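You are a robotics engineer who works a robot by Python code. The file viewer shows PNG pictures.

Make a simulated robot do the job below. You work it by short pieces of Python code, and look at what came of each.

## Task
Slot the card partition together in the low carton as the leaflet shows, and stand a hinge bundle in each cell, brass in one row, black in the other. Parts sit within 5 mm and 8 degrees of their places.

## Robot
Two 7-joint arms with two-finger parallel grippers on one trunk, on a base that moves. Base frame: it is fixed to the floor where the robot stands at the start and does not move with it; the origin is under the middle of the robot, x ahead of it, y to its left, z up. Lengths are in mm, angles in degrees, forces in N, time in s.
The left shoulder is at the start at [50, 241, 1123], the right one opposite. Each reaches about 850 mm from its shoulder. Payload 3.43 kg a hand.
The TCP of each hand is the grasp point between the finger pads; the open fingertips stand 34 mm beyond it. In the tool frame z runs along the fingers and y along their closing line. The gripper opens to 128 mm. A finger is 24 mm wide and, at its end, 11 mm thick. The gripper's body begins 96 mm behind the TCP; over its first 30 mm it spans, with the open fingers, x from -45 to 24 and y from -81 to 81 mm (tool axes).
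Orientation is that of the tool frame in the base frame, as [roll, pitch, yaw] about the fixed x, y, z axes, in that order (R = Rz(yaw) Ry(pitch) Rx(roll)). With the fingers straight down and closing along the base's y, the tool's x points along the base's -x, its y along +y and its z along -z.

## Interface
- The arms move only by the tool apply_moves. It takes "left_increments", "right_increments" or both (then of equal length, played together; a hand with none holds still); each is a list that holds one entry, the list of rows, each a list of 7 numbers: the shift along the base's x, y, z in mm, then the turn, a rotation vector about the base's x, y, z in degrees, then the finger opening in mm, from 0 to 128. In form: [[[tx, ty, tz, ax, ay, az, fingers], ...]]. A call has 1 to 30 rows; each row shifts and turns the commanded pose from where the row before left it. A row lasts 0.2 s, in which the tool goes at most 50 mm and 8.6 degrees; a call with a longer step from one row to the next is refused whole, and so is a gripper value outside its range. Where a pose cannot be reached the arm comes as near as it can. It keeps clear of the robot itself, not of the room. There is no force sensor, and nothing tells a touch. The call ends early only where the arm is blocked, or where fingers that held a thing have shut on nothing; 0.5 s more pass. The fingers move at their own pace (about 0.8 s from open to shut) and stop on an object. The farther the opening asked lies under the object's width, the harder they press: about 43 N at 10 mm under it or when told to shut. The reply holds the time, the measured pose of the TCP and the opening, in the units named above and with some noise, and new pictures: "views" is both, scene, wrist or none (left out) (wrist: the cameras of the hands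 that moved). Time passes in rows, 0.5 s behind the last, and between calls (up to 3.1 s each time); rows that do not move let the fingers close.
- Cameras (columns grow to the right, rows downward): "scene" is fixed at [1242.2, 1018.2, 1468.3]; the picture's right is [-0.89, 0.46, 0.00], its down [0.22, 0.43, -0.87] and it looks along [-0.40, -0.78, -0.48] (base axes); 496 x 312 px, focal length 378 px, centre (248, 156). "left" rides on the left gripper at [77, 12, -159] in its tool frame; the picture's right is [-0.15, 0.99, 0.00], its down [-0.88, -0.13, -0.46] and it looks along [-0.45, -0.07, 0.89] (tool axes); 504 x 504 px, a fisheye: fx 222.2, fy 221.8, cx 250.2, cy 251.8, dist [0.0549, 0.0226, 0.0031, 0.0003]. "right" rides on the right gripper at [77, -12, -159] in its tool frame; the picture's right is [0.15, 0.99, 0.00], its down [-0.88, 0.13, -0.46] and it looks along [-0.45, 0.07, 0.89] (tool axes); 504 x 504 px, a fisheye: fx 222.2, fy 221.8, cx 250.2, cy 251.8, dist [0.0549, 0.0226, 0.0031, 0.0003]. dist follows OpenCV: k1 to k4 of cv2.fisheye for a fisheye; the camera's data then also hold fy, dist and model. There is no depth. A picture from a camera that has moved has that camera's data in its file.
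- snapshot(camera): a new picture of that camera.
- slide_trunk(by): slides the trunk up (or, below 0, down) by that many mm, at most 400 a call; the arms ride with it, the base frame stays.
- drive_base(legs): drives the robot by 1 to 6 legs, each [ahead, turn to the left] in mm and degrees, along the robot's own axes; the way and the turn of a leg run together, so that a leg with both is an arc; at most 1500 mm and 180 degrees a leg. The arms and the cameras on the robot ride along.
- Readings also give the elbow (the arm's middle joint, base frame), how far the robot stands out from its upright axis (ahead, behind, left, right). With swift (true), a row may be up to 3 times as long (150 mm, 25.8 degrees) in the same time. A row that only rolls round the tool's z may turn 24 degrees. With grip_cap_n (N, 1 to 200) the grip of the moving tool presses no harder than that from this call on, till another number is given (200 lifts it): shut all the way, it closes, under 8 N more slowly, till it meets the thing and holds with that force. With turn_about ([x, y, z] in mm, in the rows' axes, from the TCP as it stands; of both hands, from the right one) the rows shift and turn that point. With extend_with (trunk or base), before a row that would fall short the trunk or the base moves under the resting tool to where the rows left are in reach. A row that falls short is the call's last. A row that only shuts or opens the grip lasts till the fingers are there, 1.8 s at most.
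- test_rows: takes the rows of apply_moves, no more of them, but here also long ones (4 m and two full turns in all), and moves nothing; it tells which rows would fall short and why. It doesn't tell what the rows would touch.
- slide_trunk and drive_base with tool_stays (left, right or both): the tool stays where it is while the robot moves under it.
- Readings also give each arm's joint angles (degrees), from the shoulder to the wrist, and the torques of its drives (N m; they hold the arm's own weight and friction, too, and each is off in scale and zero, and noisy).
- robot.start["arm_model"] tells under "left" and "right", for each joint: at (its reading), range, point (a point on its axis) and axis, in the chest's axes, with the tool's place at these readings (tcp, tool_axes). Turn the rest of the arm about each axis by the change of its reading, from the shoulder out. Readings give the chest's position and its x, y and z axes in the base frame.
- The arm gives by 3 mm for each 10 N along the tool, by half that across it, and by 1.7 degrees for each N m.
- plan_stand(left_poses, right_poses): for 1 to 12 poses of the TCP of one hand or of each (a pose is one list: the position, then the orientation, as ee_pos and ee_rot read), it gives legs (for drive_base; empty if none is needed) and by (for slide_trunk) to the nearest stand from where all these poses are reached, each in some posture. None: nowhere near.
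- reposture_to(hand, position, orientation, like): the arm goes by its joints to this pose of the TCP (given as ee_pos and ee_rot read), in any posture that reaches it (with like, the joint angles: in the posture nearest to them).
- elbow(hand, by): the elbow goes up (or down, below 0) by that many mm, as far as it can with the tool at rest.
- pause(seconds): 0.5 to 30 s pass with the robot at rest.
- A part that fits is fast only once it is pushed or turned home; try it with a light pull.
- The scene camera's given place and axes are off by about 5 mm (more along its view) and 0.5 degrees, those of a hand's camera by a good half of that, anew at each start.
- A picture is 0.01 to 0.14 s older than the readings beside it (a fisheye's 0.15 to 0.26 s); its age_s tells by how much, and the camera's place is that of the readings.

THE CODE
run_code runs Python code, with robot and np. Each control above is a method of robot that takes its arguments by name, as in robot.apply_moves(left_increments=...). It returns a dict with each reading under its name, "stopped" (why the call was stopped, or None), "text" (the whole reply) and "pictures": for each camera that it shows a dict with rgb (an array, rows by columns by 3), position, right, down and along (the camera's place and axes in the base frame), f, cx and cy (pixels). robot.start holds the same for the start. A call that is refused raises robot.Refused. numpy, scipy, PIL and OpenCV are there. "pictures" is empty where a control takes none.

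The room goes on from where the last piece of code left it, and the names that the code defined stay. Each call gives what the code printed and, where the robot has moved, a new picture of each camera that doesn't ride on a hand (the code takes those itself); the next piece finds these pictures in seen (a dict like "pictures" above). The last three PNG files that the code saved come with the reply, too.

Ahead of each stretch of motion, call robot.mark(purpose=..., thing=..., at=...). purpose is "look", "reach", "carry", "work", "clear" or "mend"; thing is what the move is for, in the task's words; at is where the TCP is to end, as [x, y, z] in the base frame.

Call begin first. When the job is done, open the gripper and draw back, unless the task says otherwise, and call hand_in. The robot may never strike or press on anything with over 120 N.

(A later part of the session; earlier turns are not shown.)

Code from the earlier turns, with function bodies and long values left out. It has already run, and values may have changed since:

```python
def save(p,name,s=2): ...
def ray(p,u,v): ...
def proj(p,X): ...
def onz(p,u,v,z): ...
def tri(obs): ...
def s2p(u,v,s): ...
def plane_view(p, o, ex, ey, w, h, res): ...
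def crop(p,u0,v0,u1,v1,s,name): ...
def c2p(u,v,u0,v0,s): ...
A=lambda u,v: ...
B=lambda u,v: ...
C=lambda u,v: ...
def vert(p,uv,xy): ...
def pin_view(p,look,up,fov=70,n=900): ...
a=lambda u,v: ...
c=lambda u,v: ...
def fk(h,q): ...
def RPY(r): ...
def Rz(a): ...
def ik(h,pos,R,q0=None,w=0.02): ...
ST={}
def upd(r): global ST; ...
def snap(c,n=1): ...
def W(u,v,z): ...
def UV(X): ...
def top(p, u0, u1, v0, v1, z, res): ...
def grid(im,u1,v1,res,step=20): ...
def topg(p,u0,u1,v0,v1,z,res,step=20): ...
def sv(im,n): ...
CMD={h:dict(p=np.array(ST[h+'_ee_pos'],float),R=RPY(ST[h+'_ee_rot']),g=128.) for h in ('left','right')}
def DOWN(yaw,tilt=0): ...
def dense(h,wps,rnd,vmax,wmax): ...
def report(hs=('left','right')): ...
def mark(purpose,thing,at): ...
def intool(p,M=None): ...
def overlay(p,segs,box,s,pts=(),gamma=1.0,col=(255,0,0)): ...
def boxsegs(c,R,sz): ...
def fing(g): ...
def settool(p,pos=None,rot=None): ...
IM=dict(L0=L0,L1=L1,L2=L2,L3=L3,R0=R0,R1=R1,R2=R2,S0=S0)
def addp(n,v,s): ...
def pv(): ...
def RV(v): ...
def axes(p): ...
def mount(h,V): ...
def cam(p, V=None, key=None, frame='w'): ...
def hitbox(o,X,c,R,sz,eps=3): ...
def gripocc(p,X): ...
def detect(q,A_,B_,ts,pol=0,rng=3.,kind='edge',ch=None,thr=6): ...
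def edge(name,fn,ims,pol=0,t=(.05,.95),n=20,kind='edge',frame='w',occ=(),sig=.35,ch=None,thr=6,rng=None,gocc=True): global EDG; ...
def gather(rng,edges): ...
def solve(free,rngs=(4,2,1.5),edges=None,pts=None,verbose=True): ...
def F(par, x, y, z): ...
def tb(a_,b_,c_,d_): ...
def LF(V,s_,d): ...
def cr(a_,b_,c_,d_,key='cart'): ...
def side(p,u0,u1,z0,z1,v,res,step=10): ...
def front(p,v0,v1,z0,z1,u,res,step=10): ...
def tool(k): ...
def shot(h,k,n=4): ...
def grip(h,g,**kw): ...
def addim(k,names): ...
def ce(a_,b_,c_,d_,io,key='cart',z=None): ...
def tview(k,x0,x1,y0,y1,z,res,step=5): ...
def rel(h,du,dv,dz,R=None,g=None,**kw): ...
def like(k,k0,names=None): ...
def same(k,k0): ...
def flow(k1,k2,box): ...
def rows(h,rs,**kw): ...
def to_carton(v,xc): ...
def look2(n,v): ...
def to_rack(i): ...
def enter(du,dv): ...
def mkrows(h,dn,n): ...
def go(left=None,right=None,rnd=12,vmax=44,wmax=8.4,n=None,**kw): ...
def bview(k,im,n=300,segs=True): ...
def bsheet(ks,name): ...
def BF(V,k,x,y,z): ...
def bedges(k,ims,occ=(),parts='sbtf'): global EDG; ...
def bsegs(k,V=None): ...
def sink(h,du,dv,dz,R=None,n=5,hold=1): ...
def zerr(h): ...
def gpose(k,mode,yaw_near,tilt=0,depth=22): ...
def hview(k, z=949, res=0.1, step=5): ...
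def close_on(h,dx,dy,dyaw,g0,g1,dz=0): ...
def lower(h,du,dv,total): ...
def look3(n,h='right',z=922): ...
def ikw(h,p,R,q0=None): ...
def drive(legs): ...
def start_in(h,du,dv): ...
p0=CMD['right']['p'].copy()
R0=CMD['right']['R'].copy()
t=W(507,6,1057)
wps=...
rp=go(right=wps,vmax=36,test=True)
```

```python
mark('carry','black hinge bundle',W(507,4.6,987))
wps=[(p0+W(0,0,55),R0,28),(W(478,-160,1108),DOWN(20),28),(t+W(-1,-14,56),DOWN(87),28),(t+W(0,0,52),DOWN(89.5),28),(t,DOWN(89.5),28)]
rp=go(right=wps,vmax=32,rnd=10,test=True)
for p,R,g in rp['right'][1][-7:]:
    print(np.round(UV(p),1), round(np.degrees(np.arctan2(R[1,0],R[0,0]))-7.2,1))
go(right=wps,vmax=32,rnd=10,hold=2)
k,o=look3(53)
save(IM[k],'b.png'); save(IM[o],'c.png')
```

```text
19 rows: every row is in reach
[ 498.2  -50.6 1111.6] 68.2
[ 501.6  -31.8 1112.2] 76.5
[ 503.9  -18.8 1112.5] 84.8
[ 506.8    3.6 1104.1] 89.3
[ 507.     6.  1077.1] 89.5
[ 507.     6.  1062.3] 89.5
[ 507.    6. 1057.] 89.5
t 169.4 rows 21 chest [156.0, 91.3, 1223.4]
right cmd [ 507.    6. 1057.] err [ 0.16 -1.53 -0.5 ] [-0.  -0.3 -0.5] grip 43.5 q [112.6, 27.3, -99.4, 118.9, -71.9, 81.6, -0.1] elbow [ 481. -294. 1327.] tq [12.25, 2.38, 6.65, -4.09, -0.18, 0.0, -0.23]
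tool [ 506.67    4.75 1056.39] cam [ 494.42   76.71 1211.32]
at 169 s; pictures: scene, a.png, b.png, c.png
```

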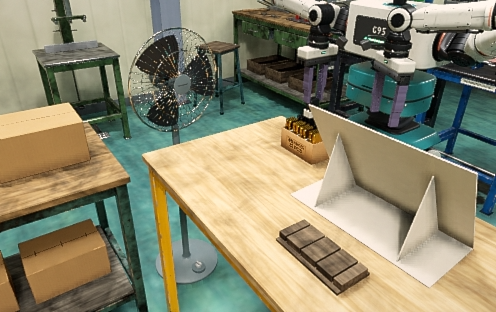

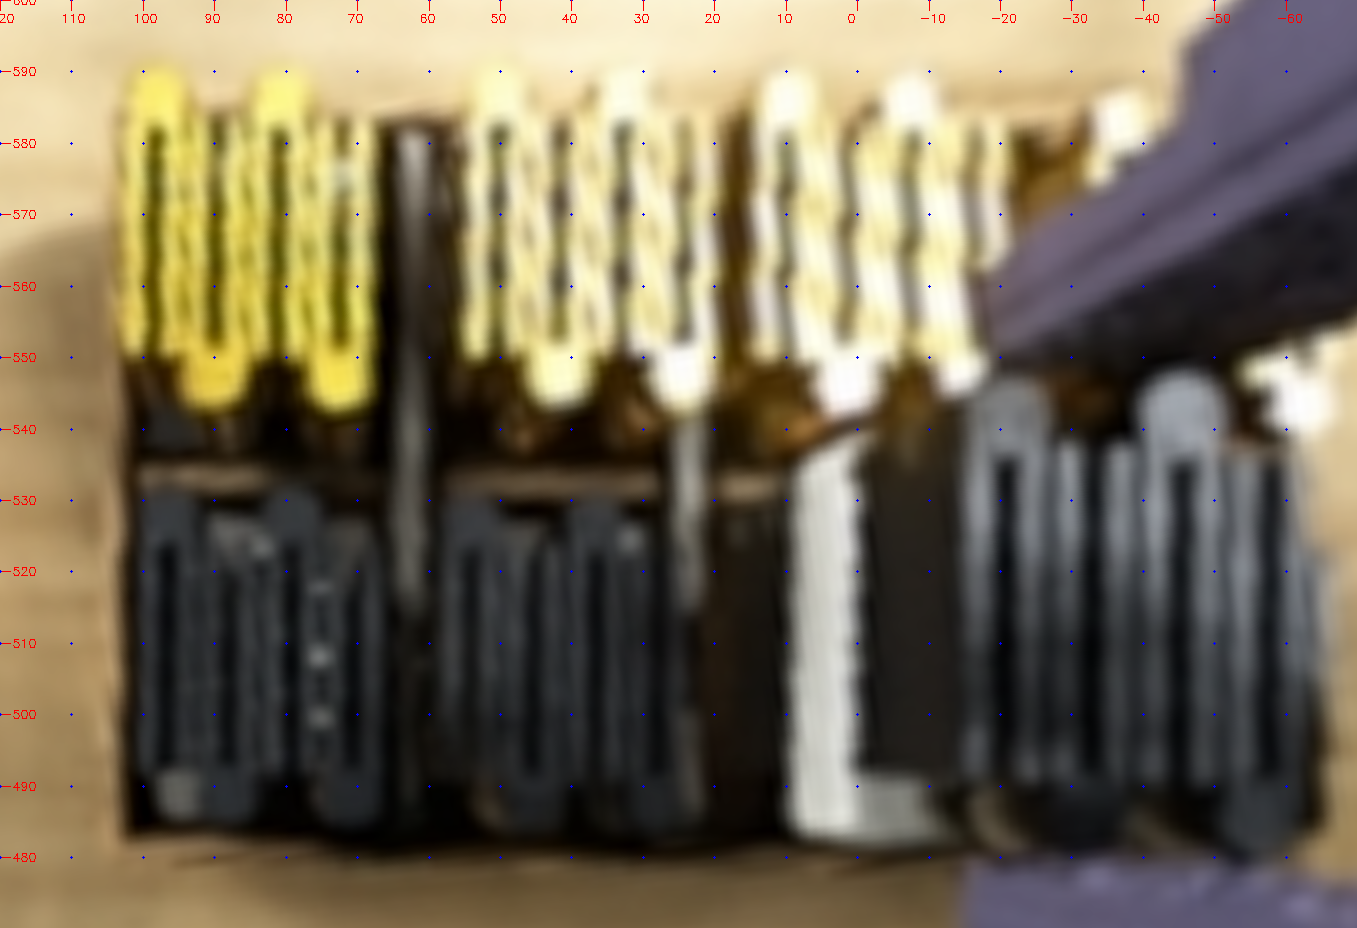

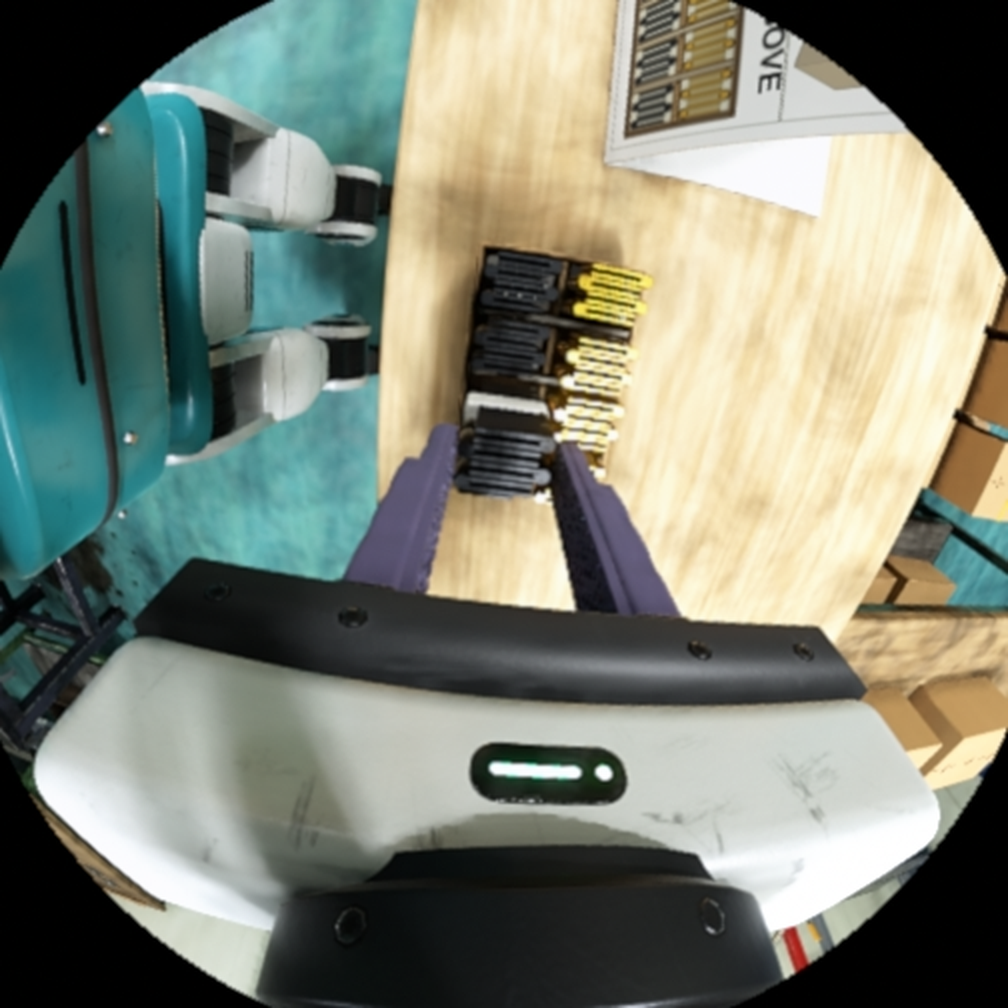

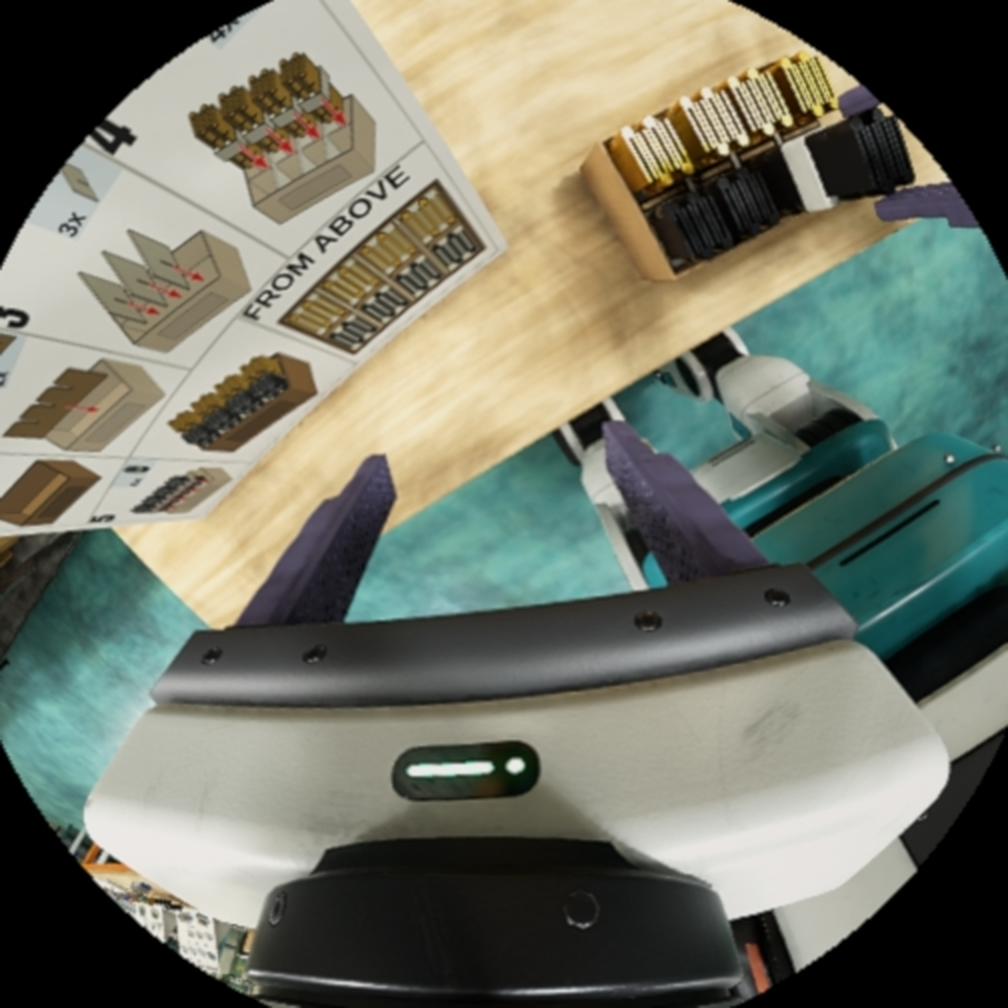

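```python
def gam(img,g=0.5):
    a=np.asarray(img).astype(float)/255; return (a**g*255).astype(np.uint8)
sv(gam(topg(cam(k),470,560,-70,70,922,0.11,10)),'a.png')
sv(gam(topg(cam(k),470,545,-30,45,1029.7,0.08,10)),'b.png')
sv(gam(side(cam(o),465,560,900,1060,20.7,0.16)),'c.png')
```

```text
at 169 s; pictures: a.png, b.png, c.png
```

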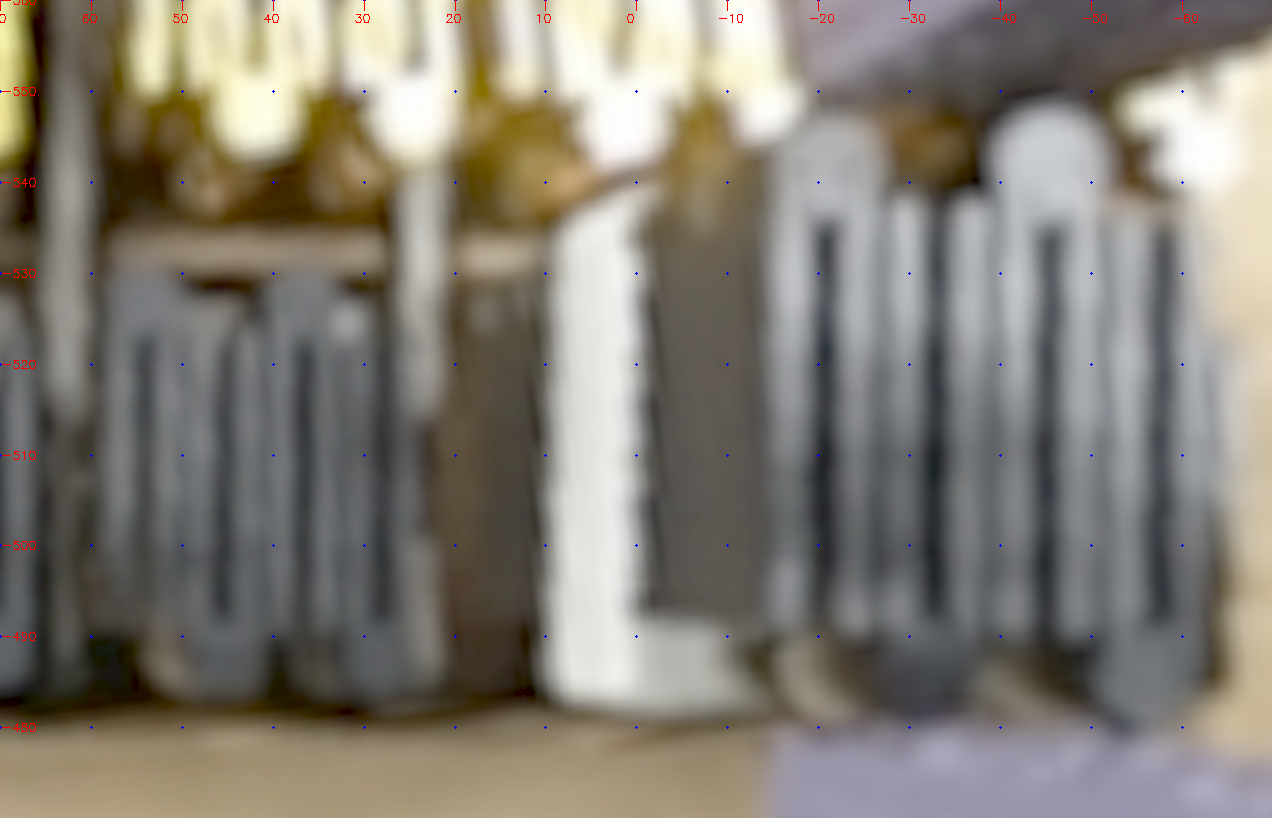

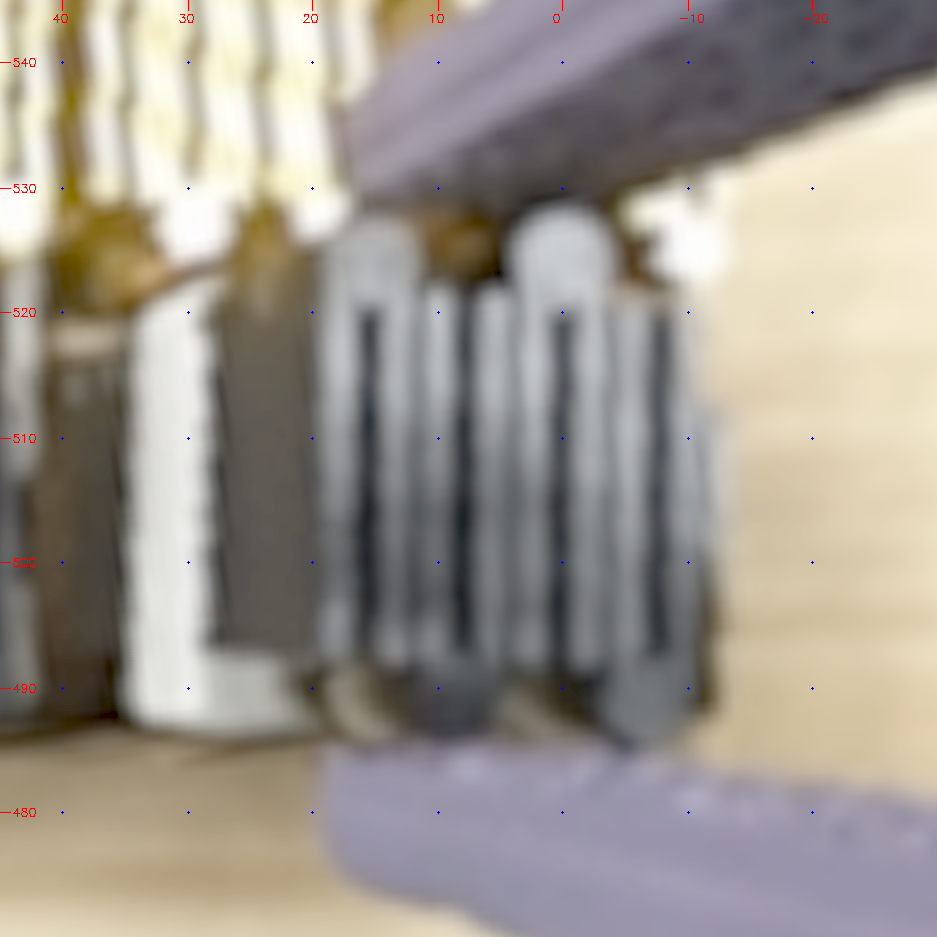

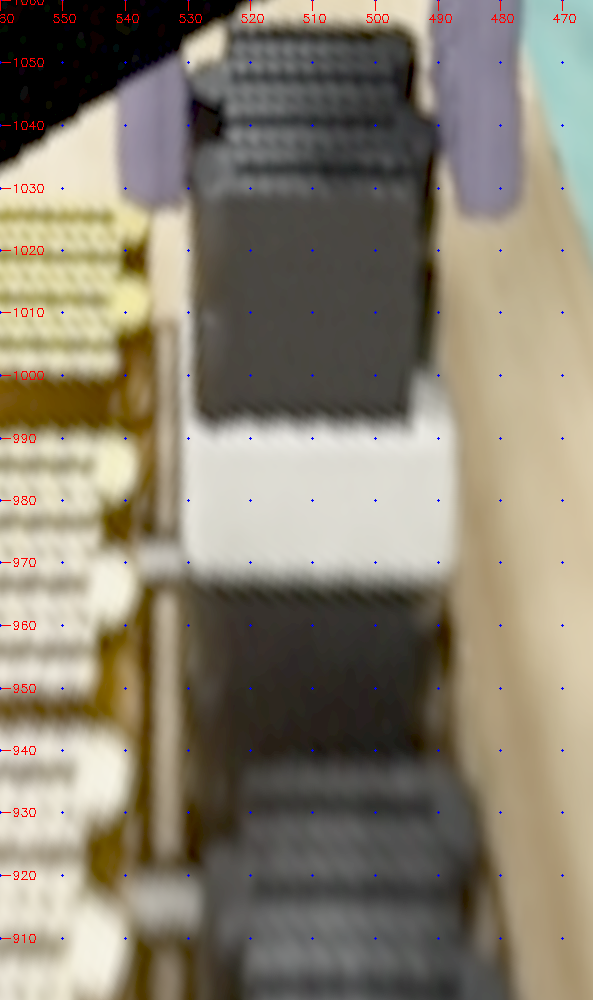

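```python
ok=lower('right',-0.4,0.4,69.5)
print(ok, UV(ST['right_ee_pos']), zerr('right'))
k,o=look3(54)
sv(gam(side(cam(o),465,560,900,1020,20.7,0.14)),'c.png')
```

```text
t 170.8 [156.1, 91.3, 1223.4] [154.0, 94.7, 7.4]
right cmd [ 506.6    6.4 1037. ] err [ 0.67 -1.04 -0.3 ] [-0.  -0.3 -0.5] grip 43.5 q [110.6, 26.9, -101.1, 119.6, -74.9, 79.8, 0.9] elbow [ 484. -290. 1318.] tq [12.59, 1.75, 6.85, -3.27, -0.11, -0.03, -0.13]
t 172.4 [155.8, 91.2, 1222.9] [154.0, 94.7, 7.4]
right cmd [506.6   6.4 987.5] err [ 0.35 -1.2  -0.4 ] [ 0.09 -0.4  -0.6 ] grip 43.5 q [106.6, 25.7, -106.4, 120.6, -81.8, 74.9, 3.1] elbow [ 494. -285. 1300.] tq [12.22, 1.05, 6.15, -1.79, 0.14, -0.3, -0.15]
True [506.95   5.2  987.1 ] -0.40000000000009095
tool [506.91   5.21 987.32] cam [ 494.26   77.05 1142.27]
at 172 s; pictures: scene, a.png, c.png
```

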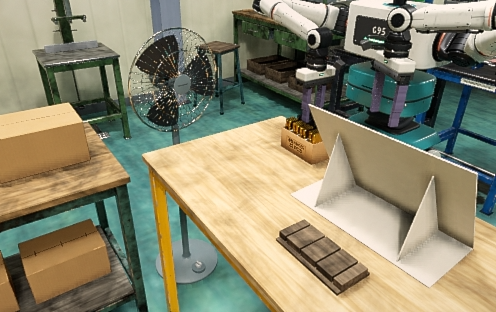

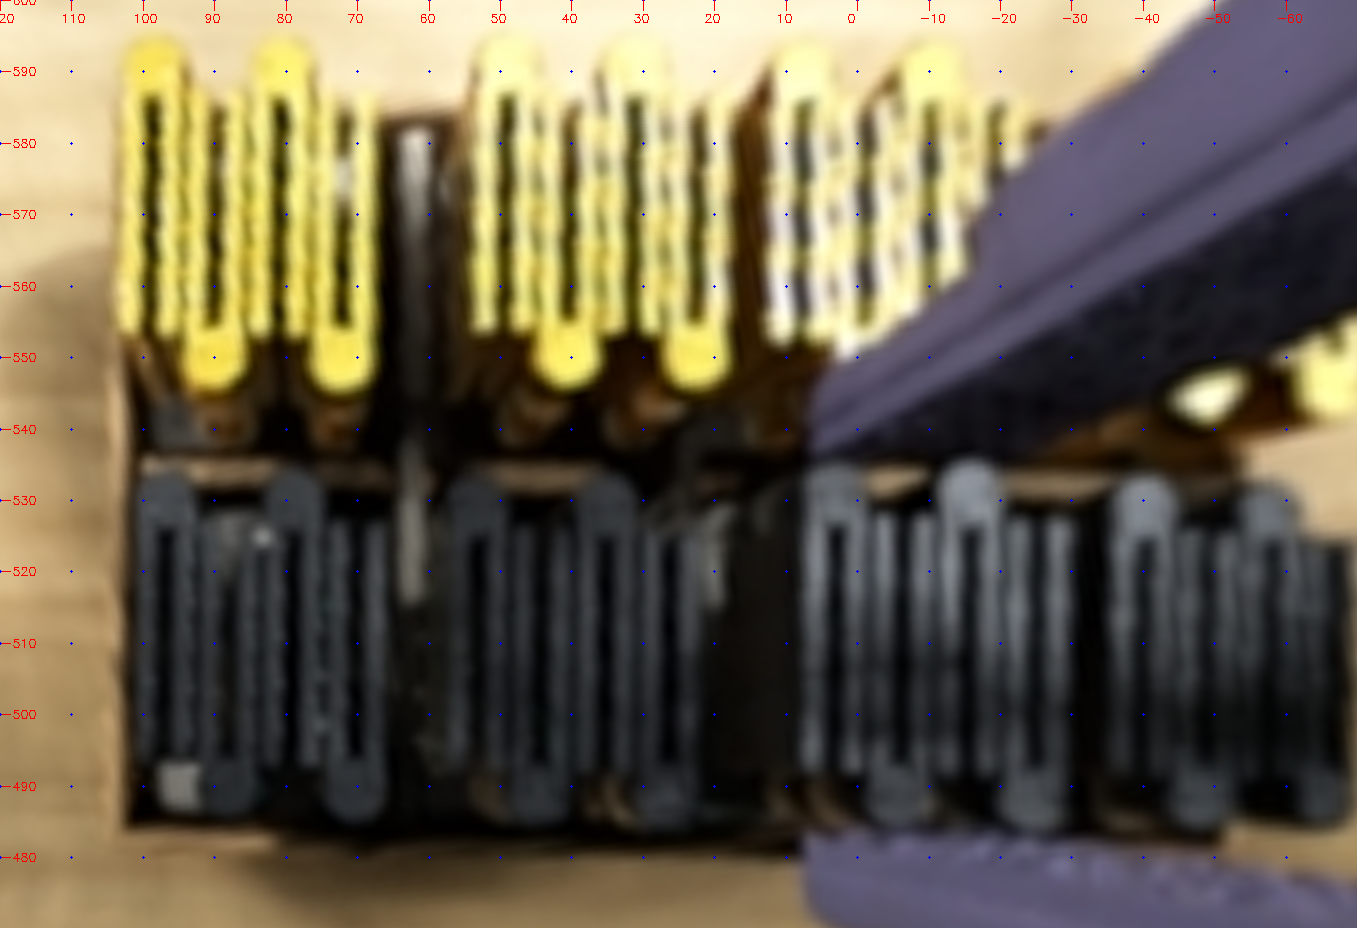

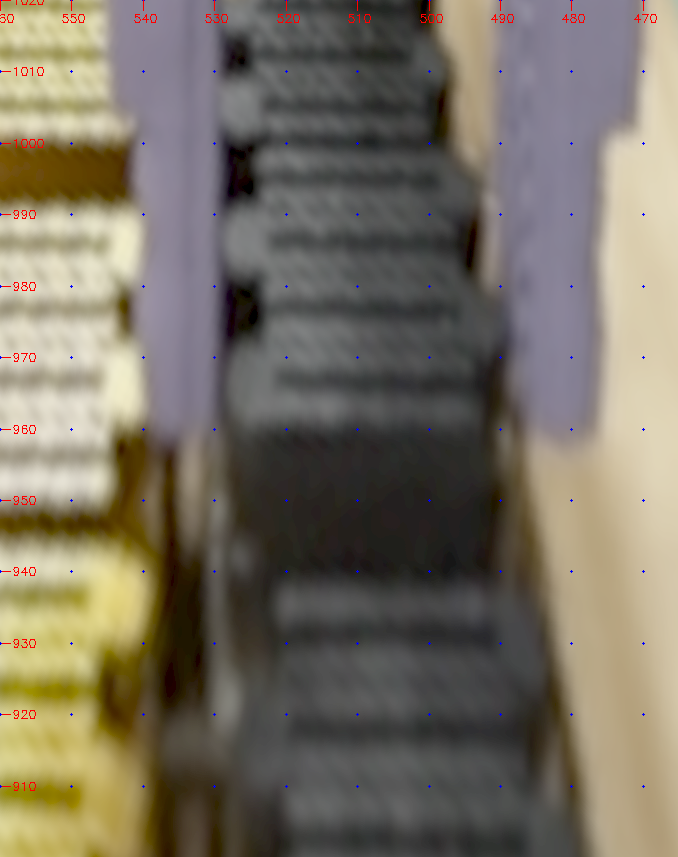

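```python
e=W(490,-150,1095)
mark('clear','black hinge bundle',e)
p1=CMD['right']['p'].copy()
wps=[(p1+W(0,0,60),DOWN(89.5),60),(e,DOWN(80),100)]
go(right=wps,vmax=40,test=True)
rows('right',[(0,0,0.7,47),(0,0,0,47),(0,0,0,47)])
shot('left','L55'); shot('right','R55')
sv(gam(side(cam('L55'),465,560,900,1020,20.7,0.14)),'c.png')
sv(gam(topg(cam('R55'),475,600,-70,120,952.3,0.15,10),0.7),'a.png')
```

```text
8 rows: every row is in reach
t 173.2 [155.7, 91.3, 1222.8] [154.0, 94.7, 7.4]
right cmd [506.6   6.4 988.2] err [ 0.89 -1.67  0.1 ] [ 0.19 -0.4  -0.6 ] grip 47.1 q [106.5, 25.9, -106.3, 120.4, -81.8, 74.8, 2.8] elbow [ 496. -289. 1296.] tq [9.85, 1.73, 4.65, -1.64, 0.22, -0.17, -0.22]
at 173 s; pictures: scene, c.png, a.png
```

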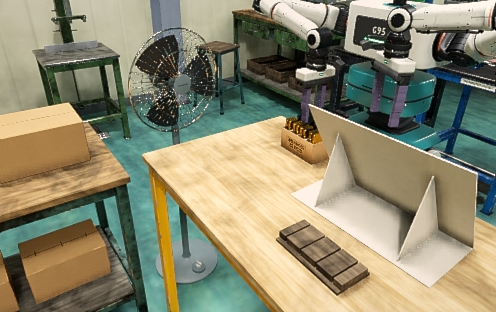

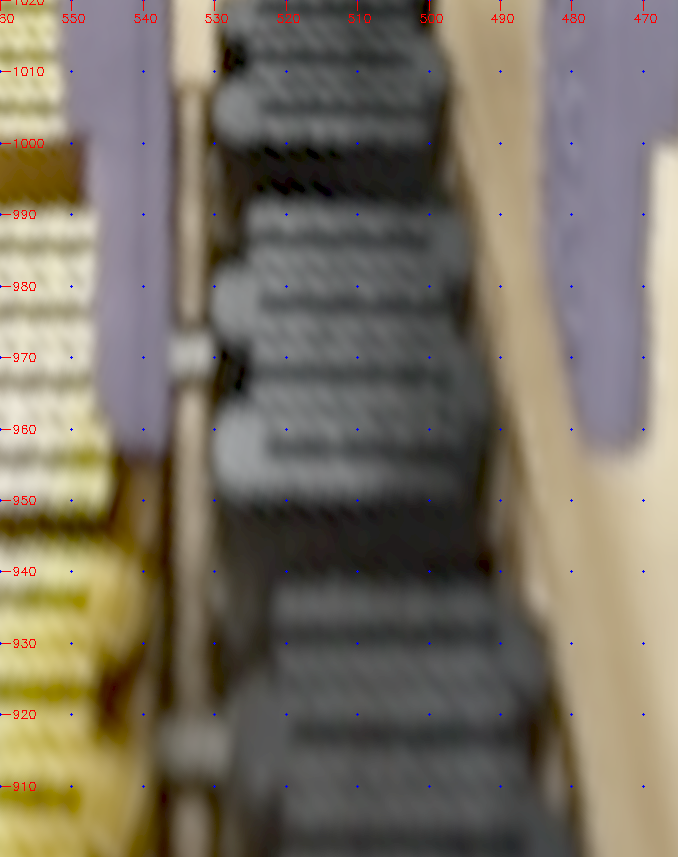

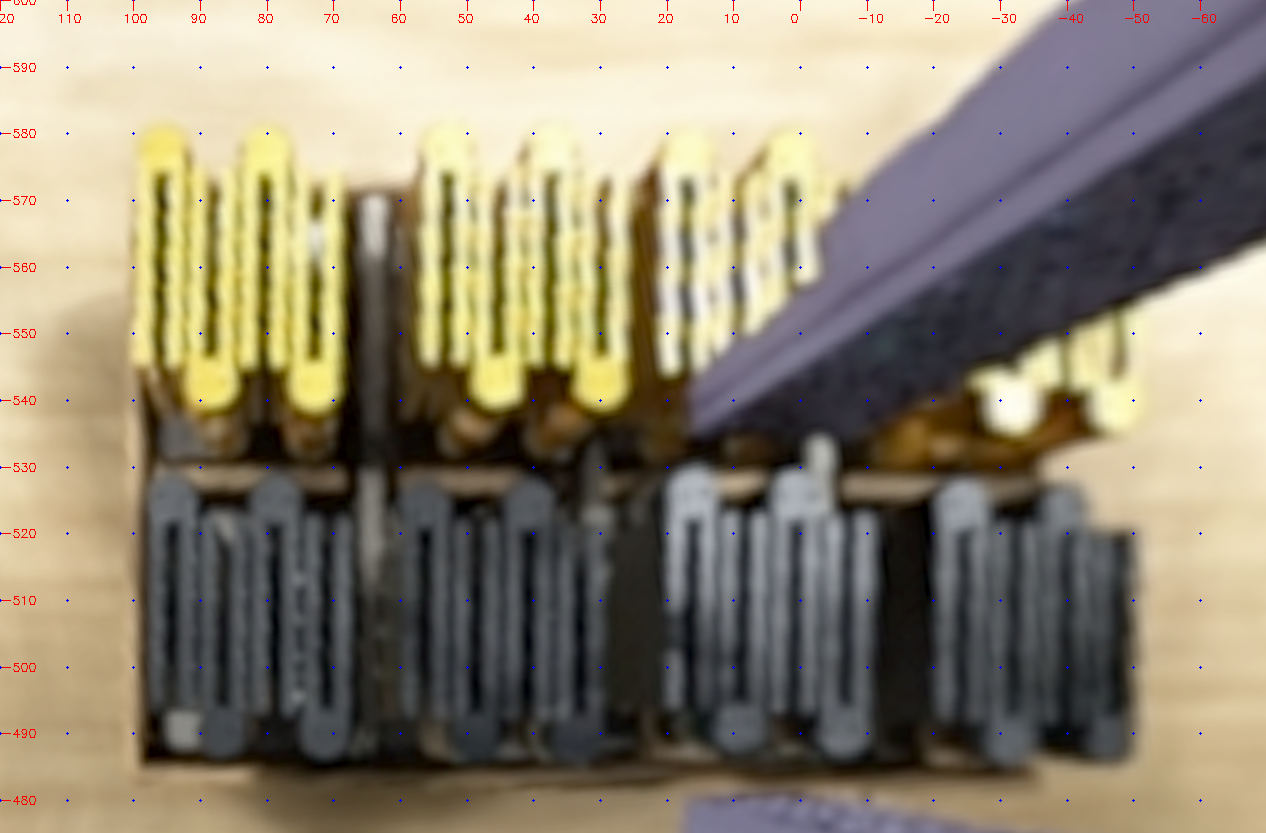

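```python
go(right=wps,vmax=40,hold=1)
shot('left','L56'); shot('right','R56')
sv(gam(topg(cam('R56'),470,600,-80,120,952.3,0.15,10),0.7),'a.png')
sv(gam(topg(cam('L56'),470,600,-80,140,952.3,0.16,10),0.7),'b.png')
save(IM['R56'],'c.png')
print(UV(cam('R56')['position']),UV(cam('L56')['position']))
```

```text
t 175.2 rows 9 chest [155.6, 91.3, 1223.3]
right cmd [ 490. -150. 1095.] err [ 0.31 -2.86 -1.3 ] [ 0.3  -0.05 -0.1 ] grip 98.4 q [119.5, 60.1, -99.2, 130.1, -68.2, 93.1, -9.9] elbow [ 370. -427. 1305.] tq [7.9, -1.78, 4.5, -2.78, -0.17, 0.14, -0.16]
[ 489.51  -79.58 1248.99] [ 535.72  212.04 1232.75]
at 175 s; pictures: scene, a.png, b.png, c.png
```

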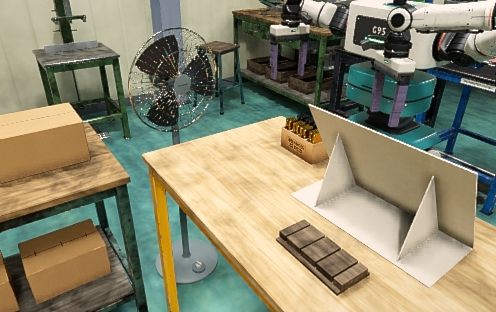

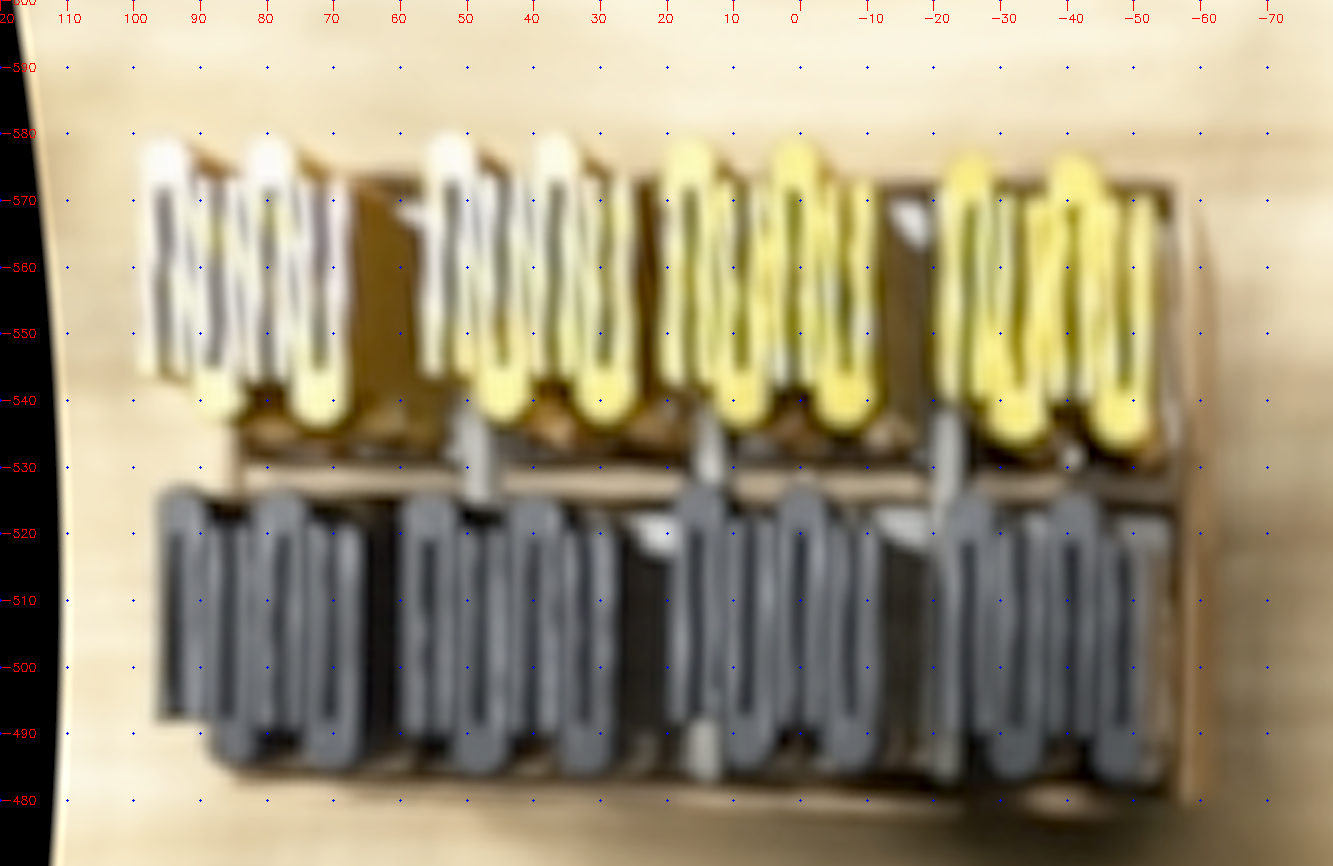

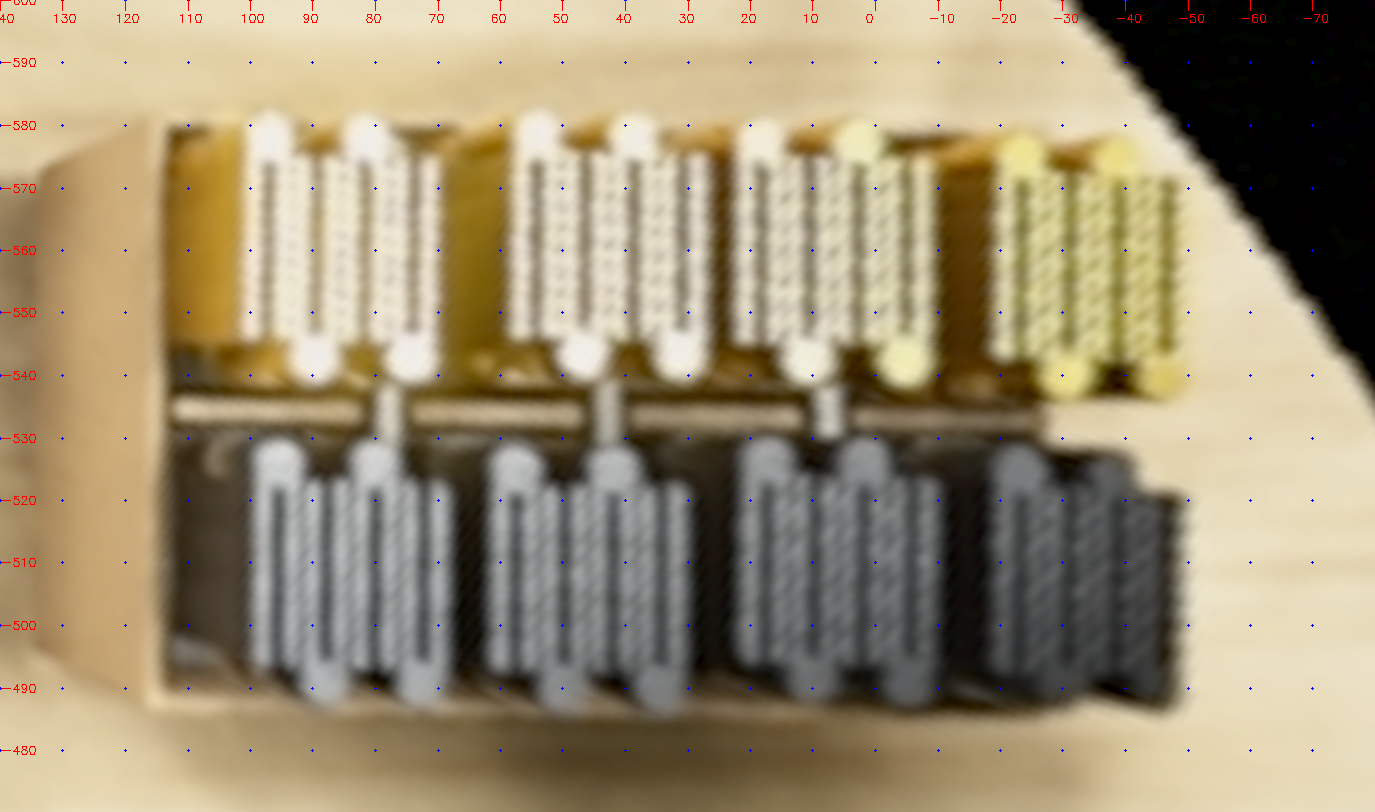

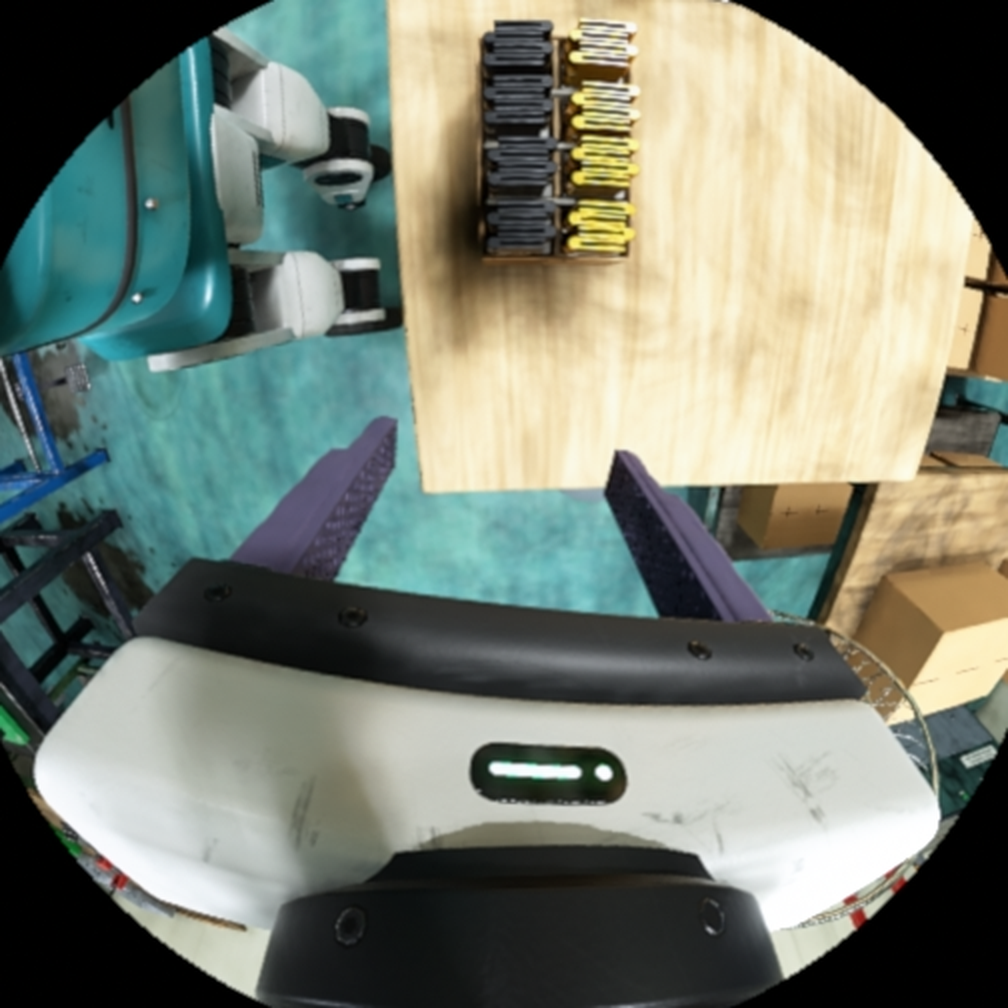

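```python
A=gam(topg(cam('R56'),515,550,-70,120,922,0.15,10),0.7); B=gam(topg(cam('L56'),515,550,-70,120,922,0.15,10),0.7)
sv(np.vstack([A,B]),'a.png'); save(IM['L56'],'b.png')
print(UV(ST['left_ee_pos']),ST['left_gripper_width'],UV(ST['right_ee_pos']),ST['right_gripper_width'])
```

```text
[ 473.18  254.9  1076.5 ] 100.4 [ 490.31 -152.86 1093.7 ] 98.4
at 175 s; pictures: a.png, b.png
```

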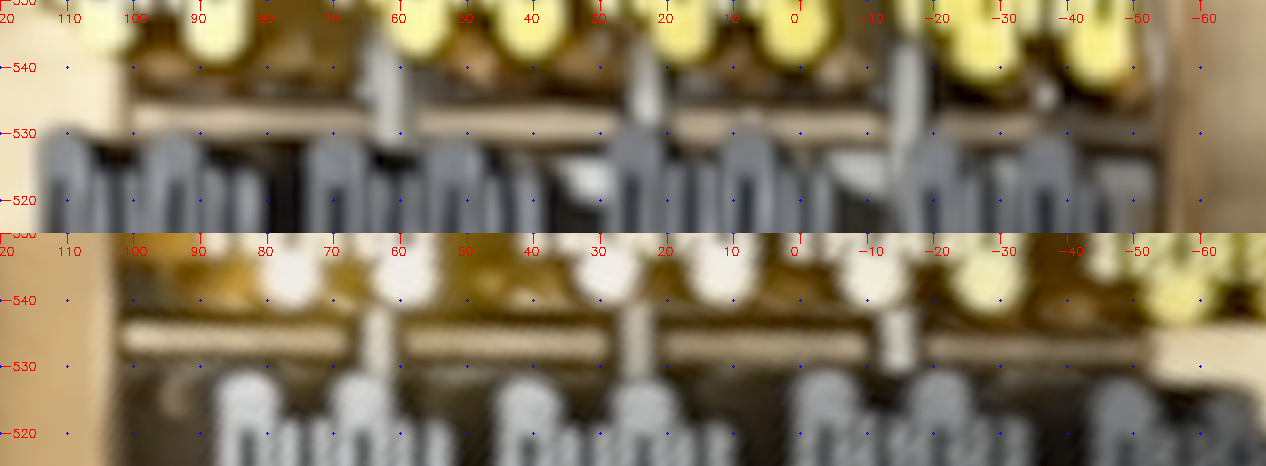

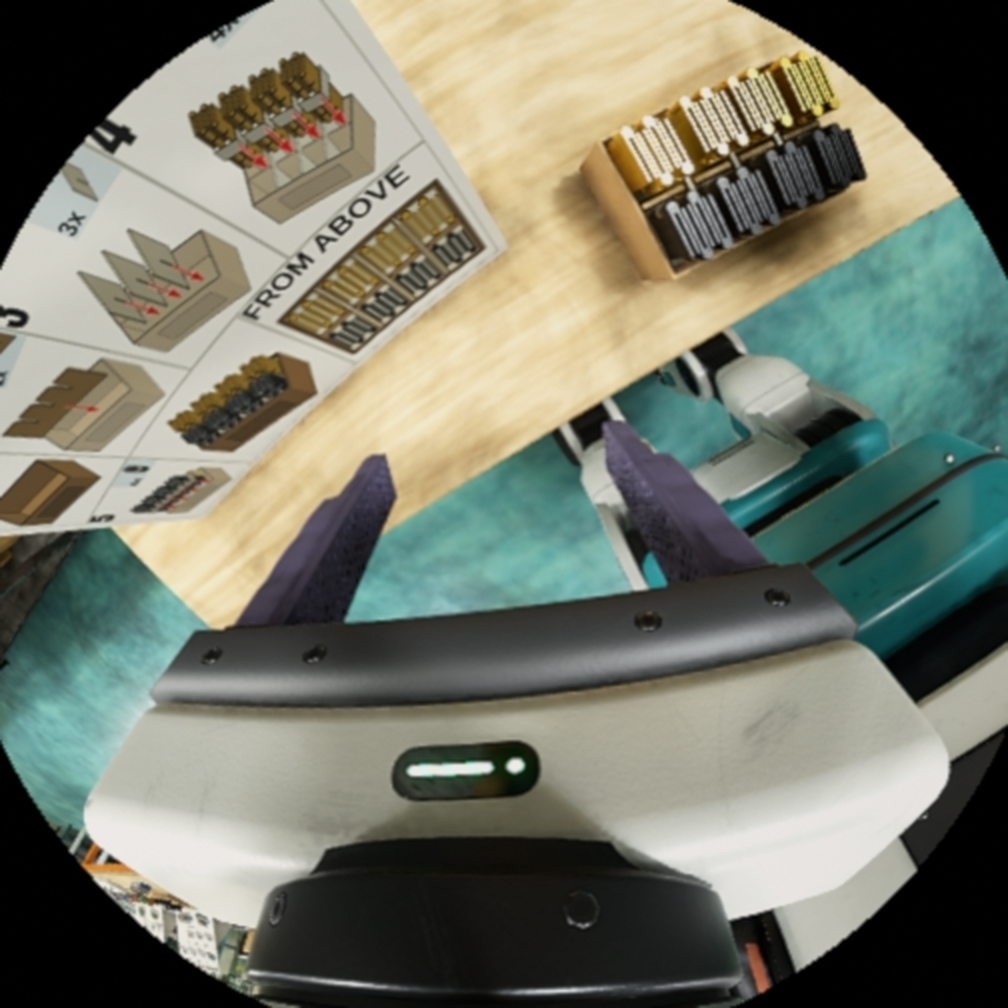

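Request:
hand_in()

```text
Handed in.
```

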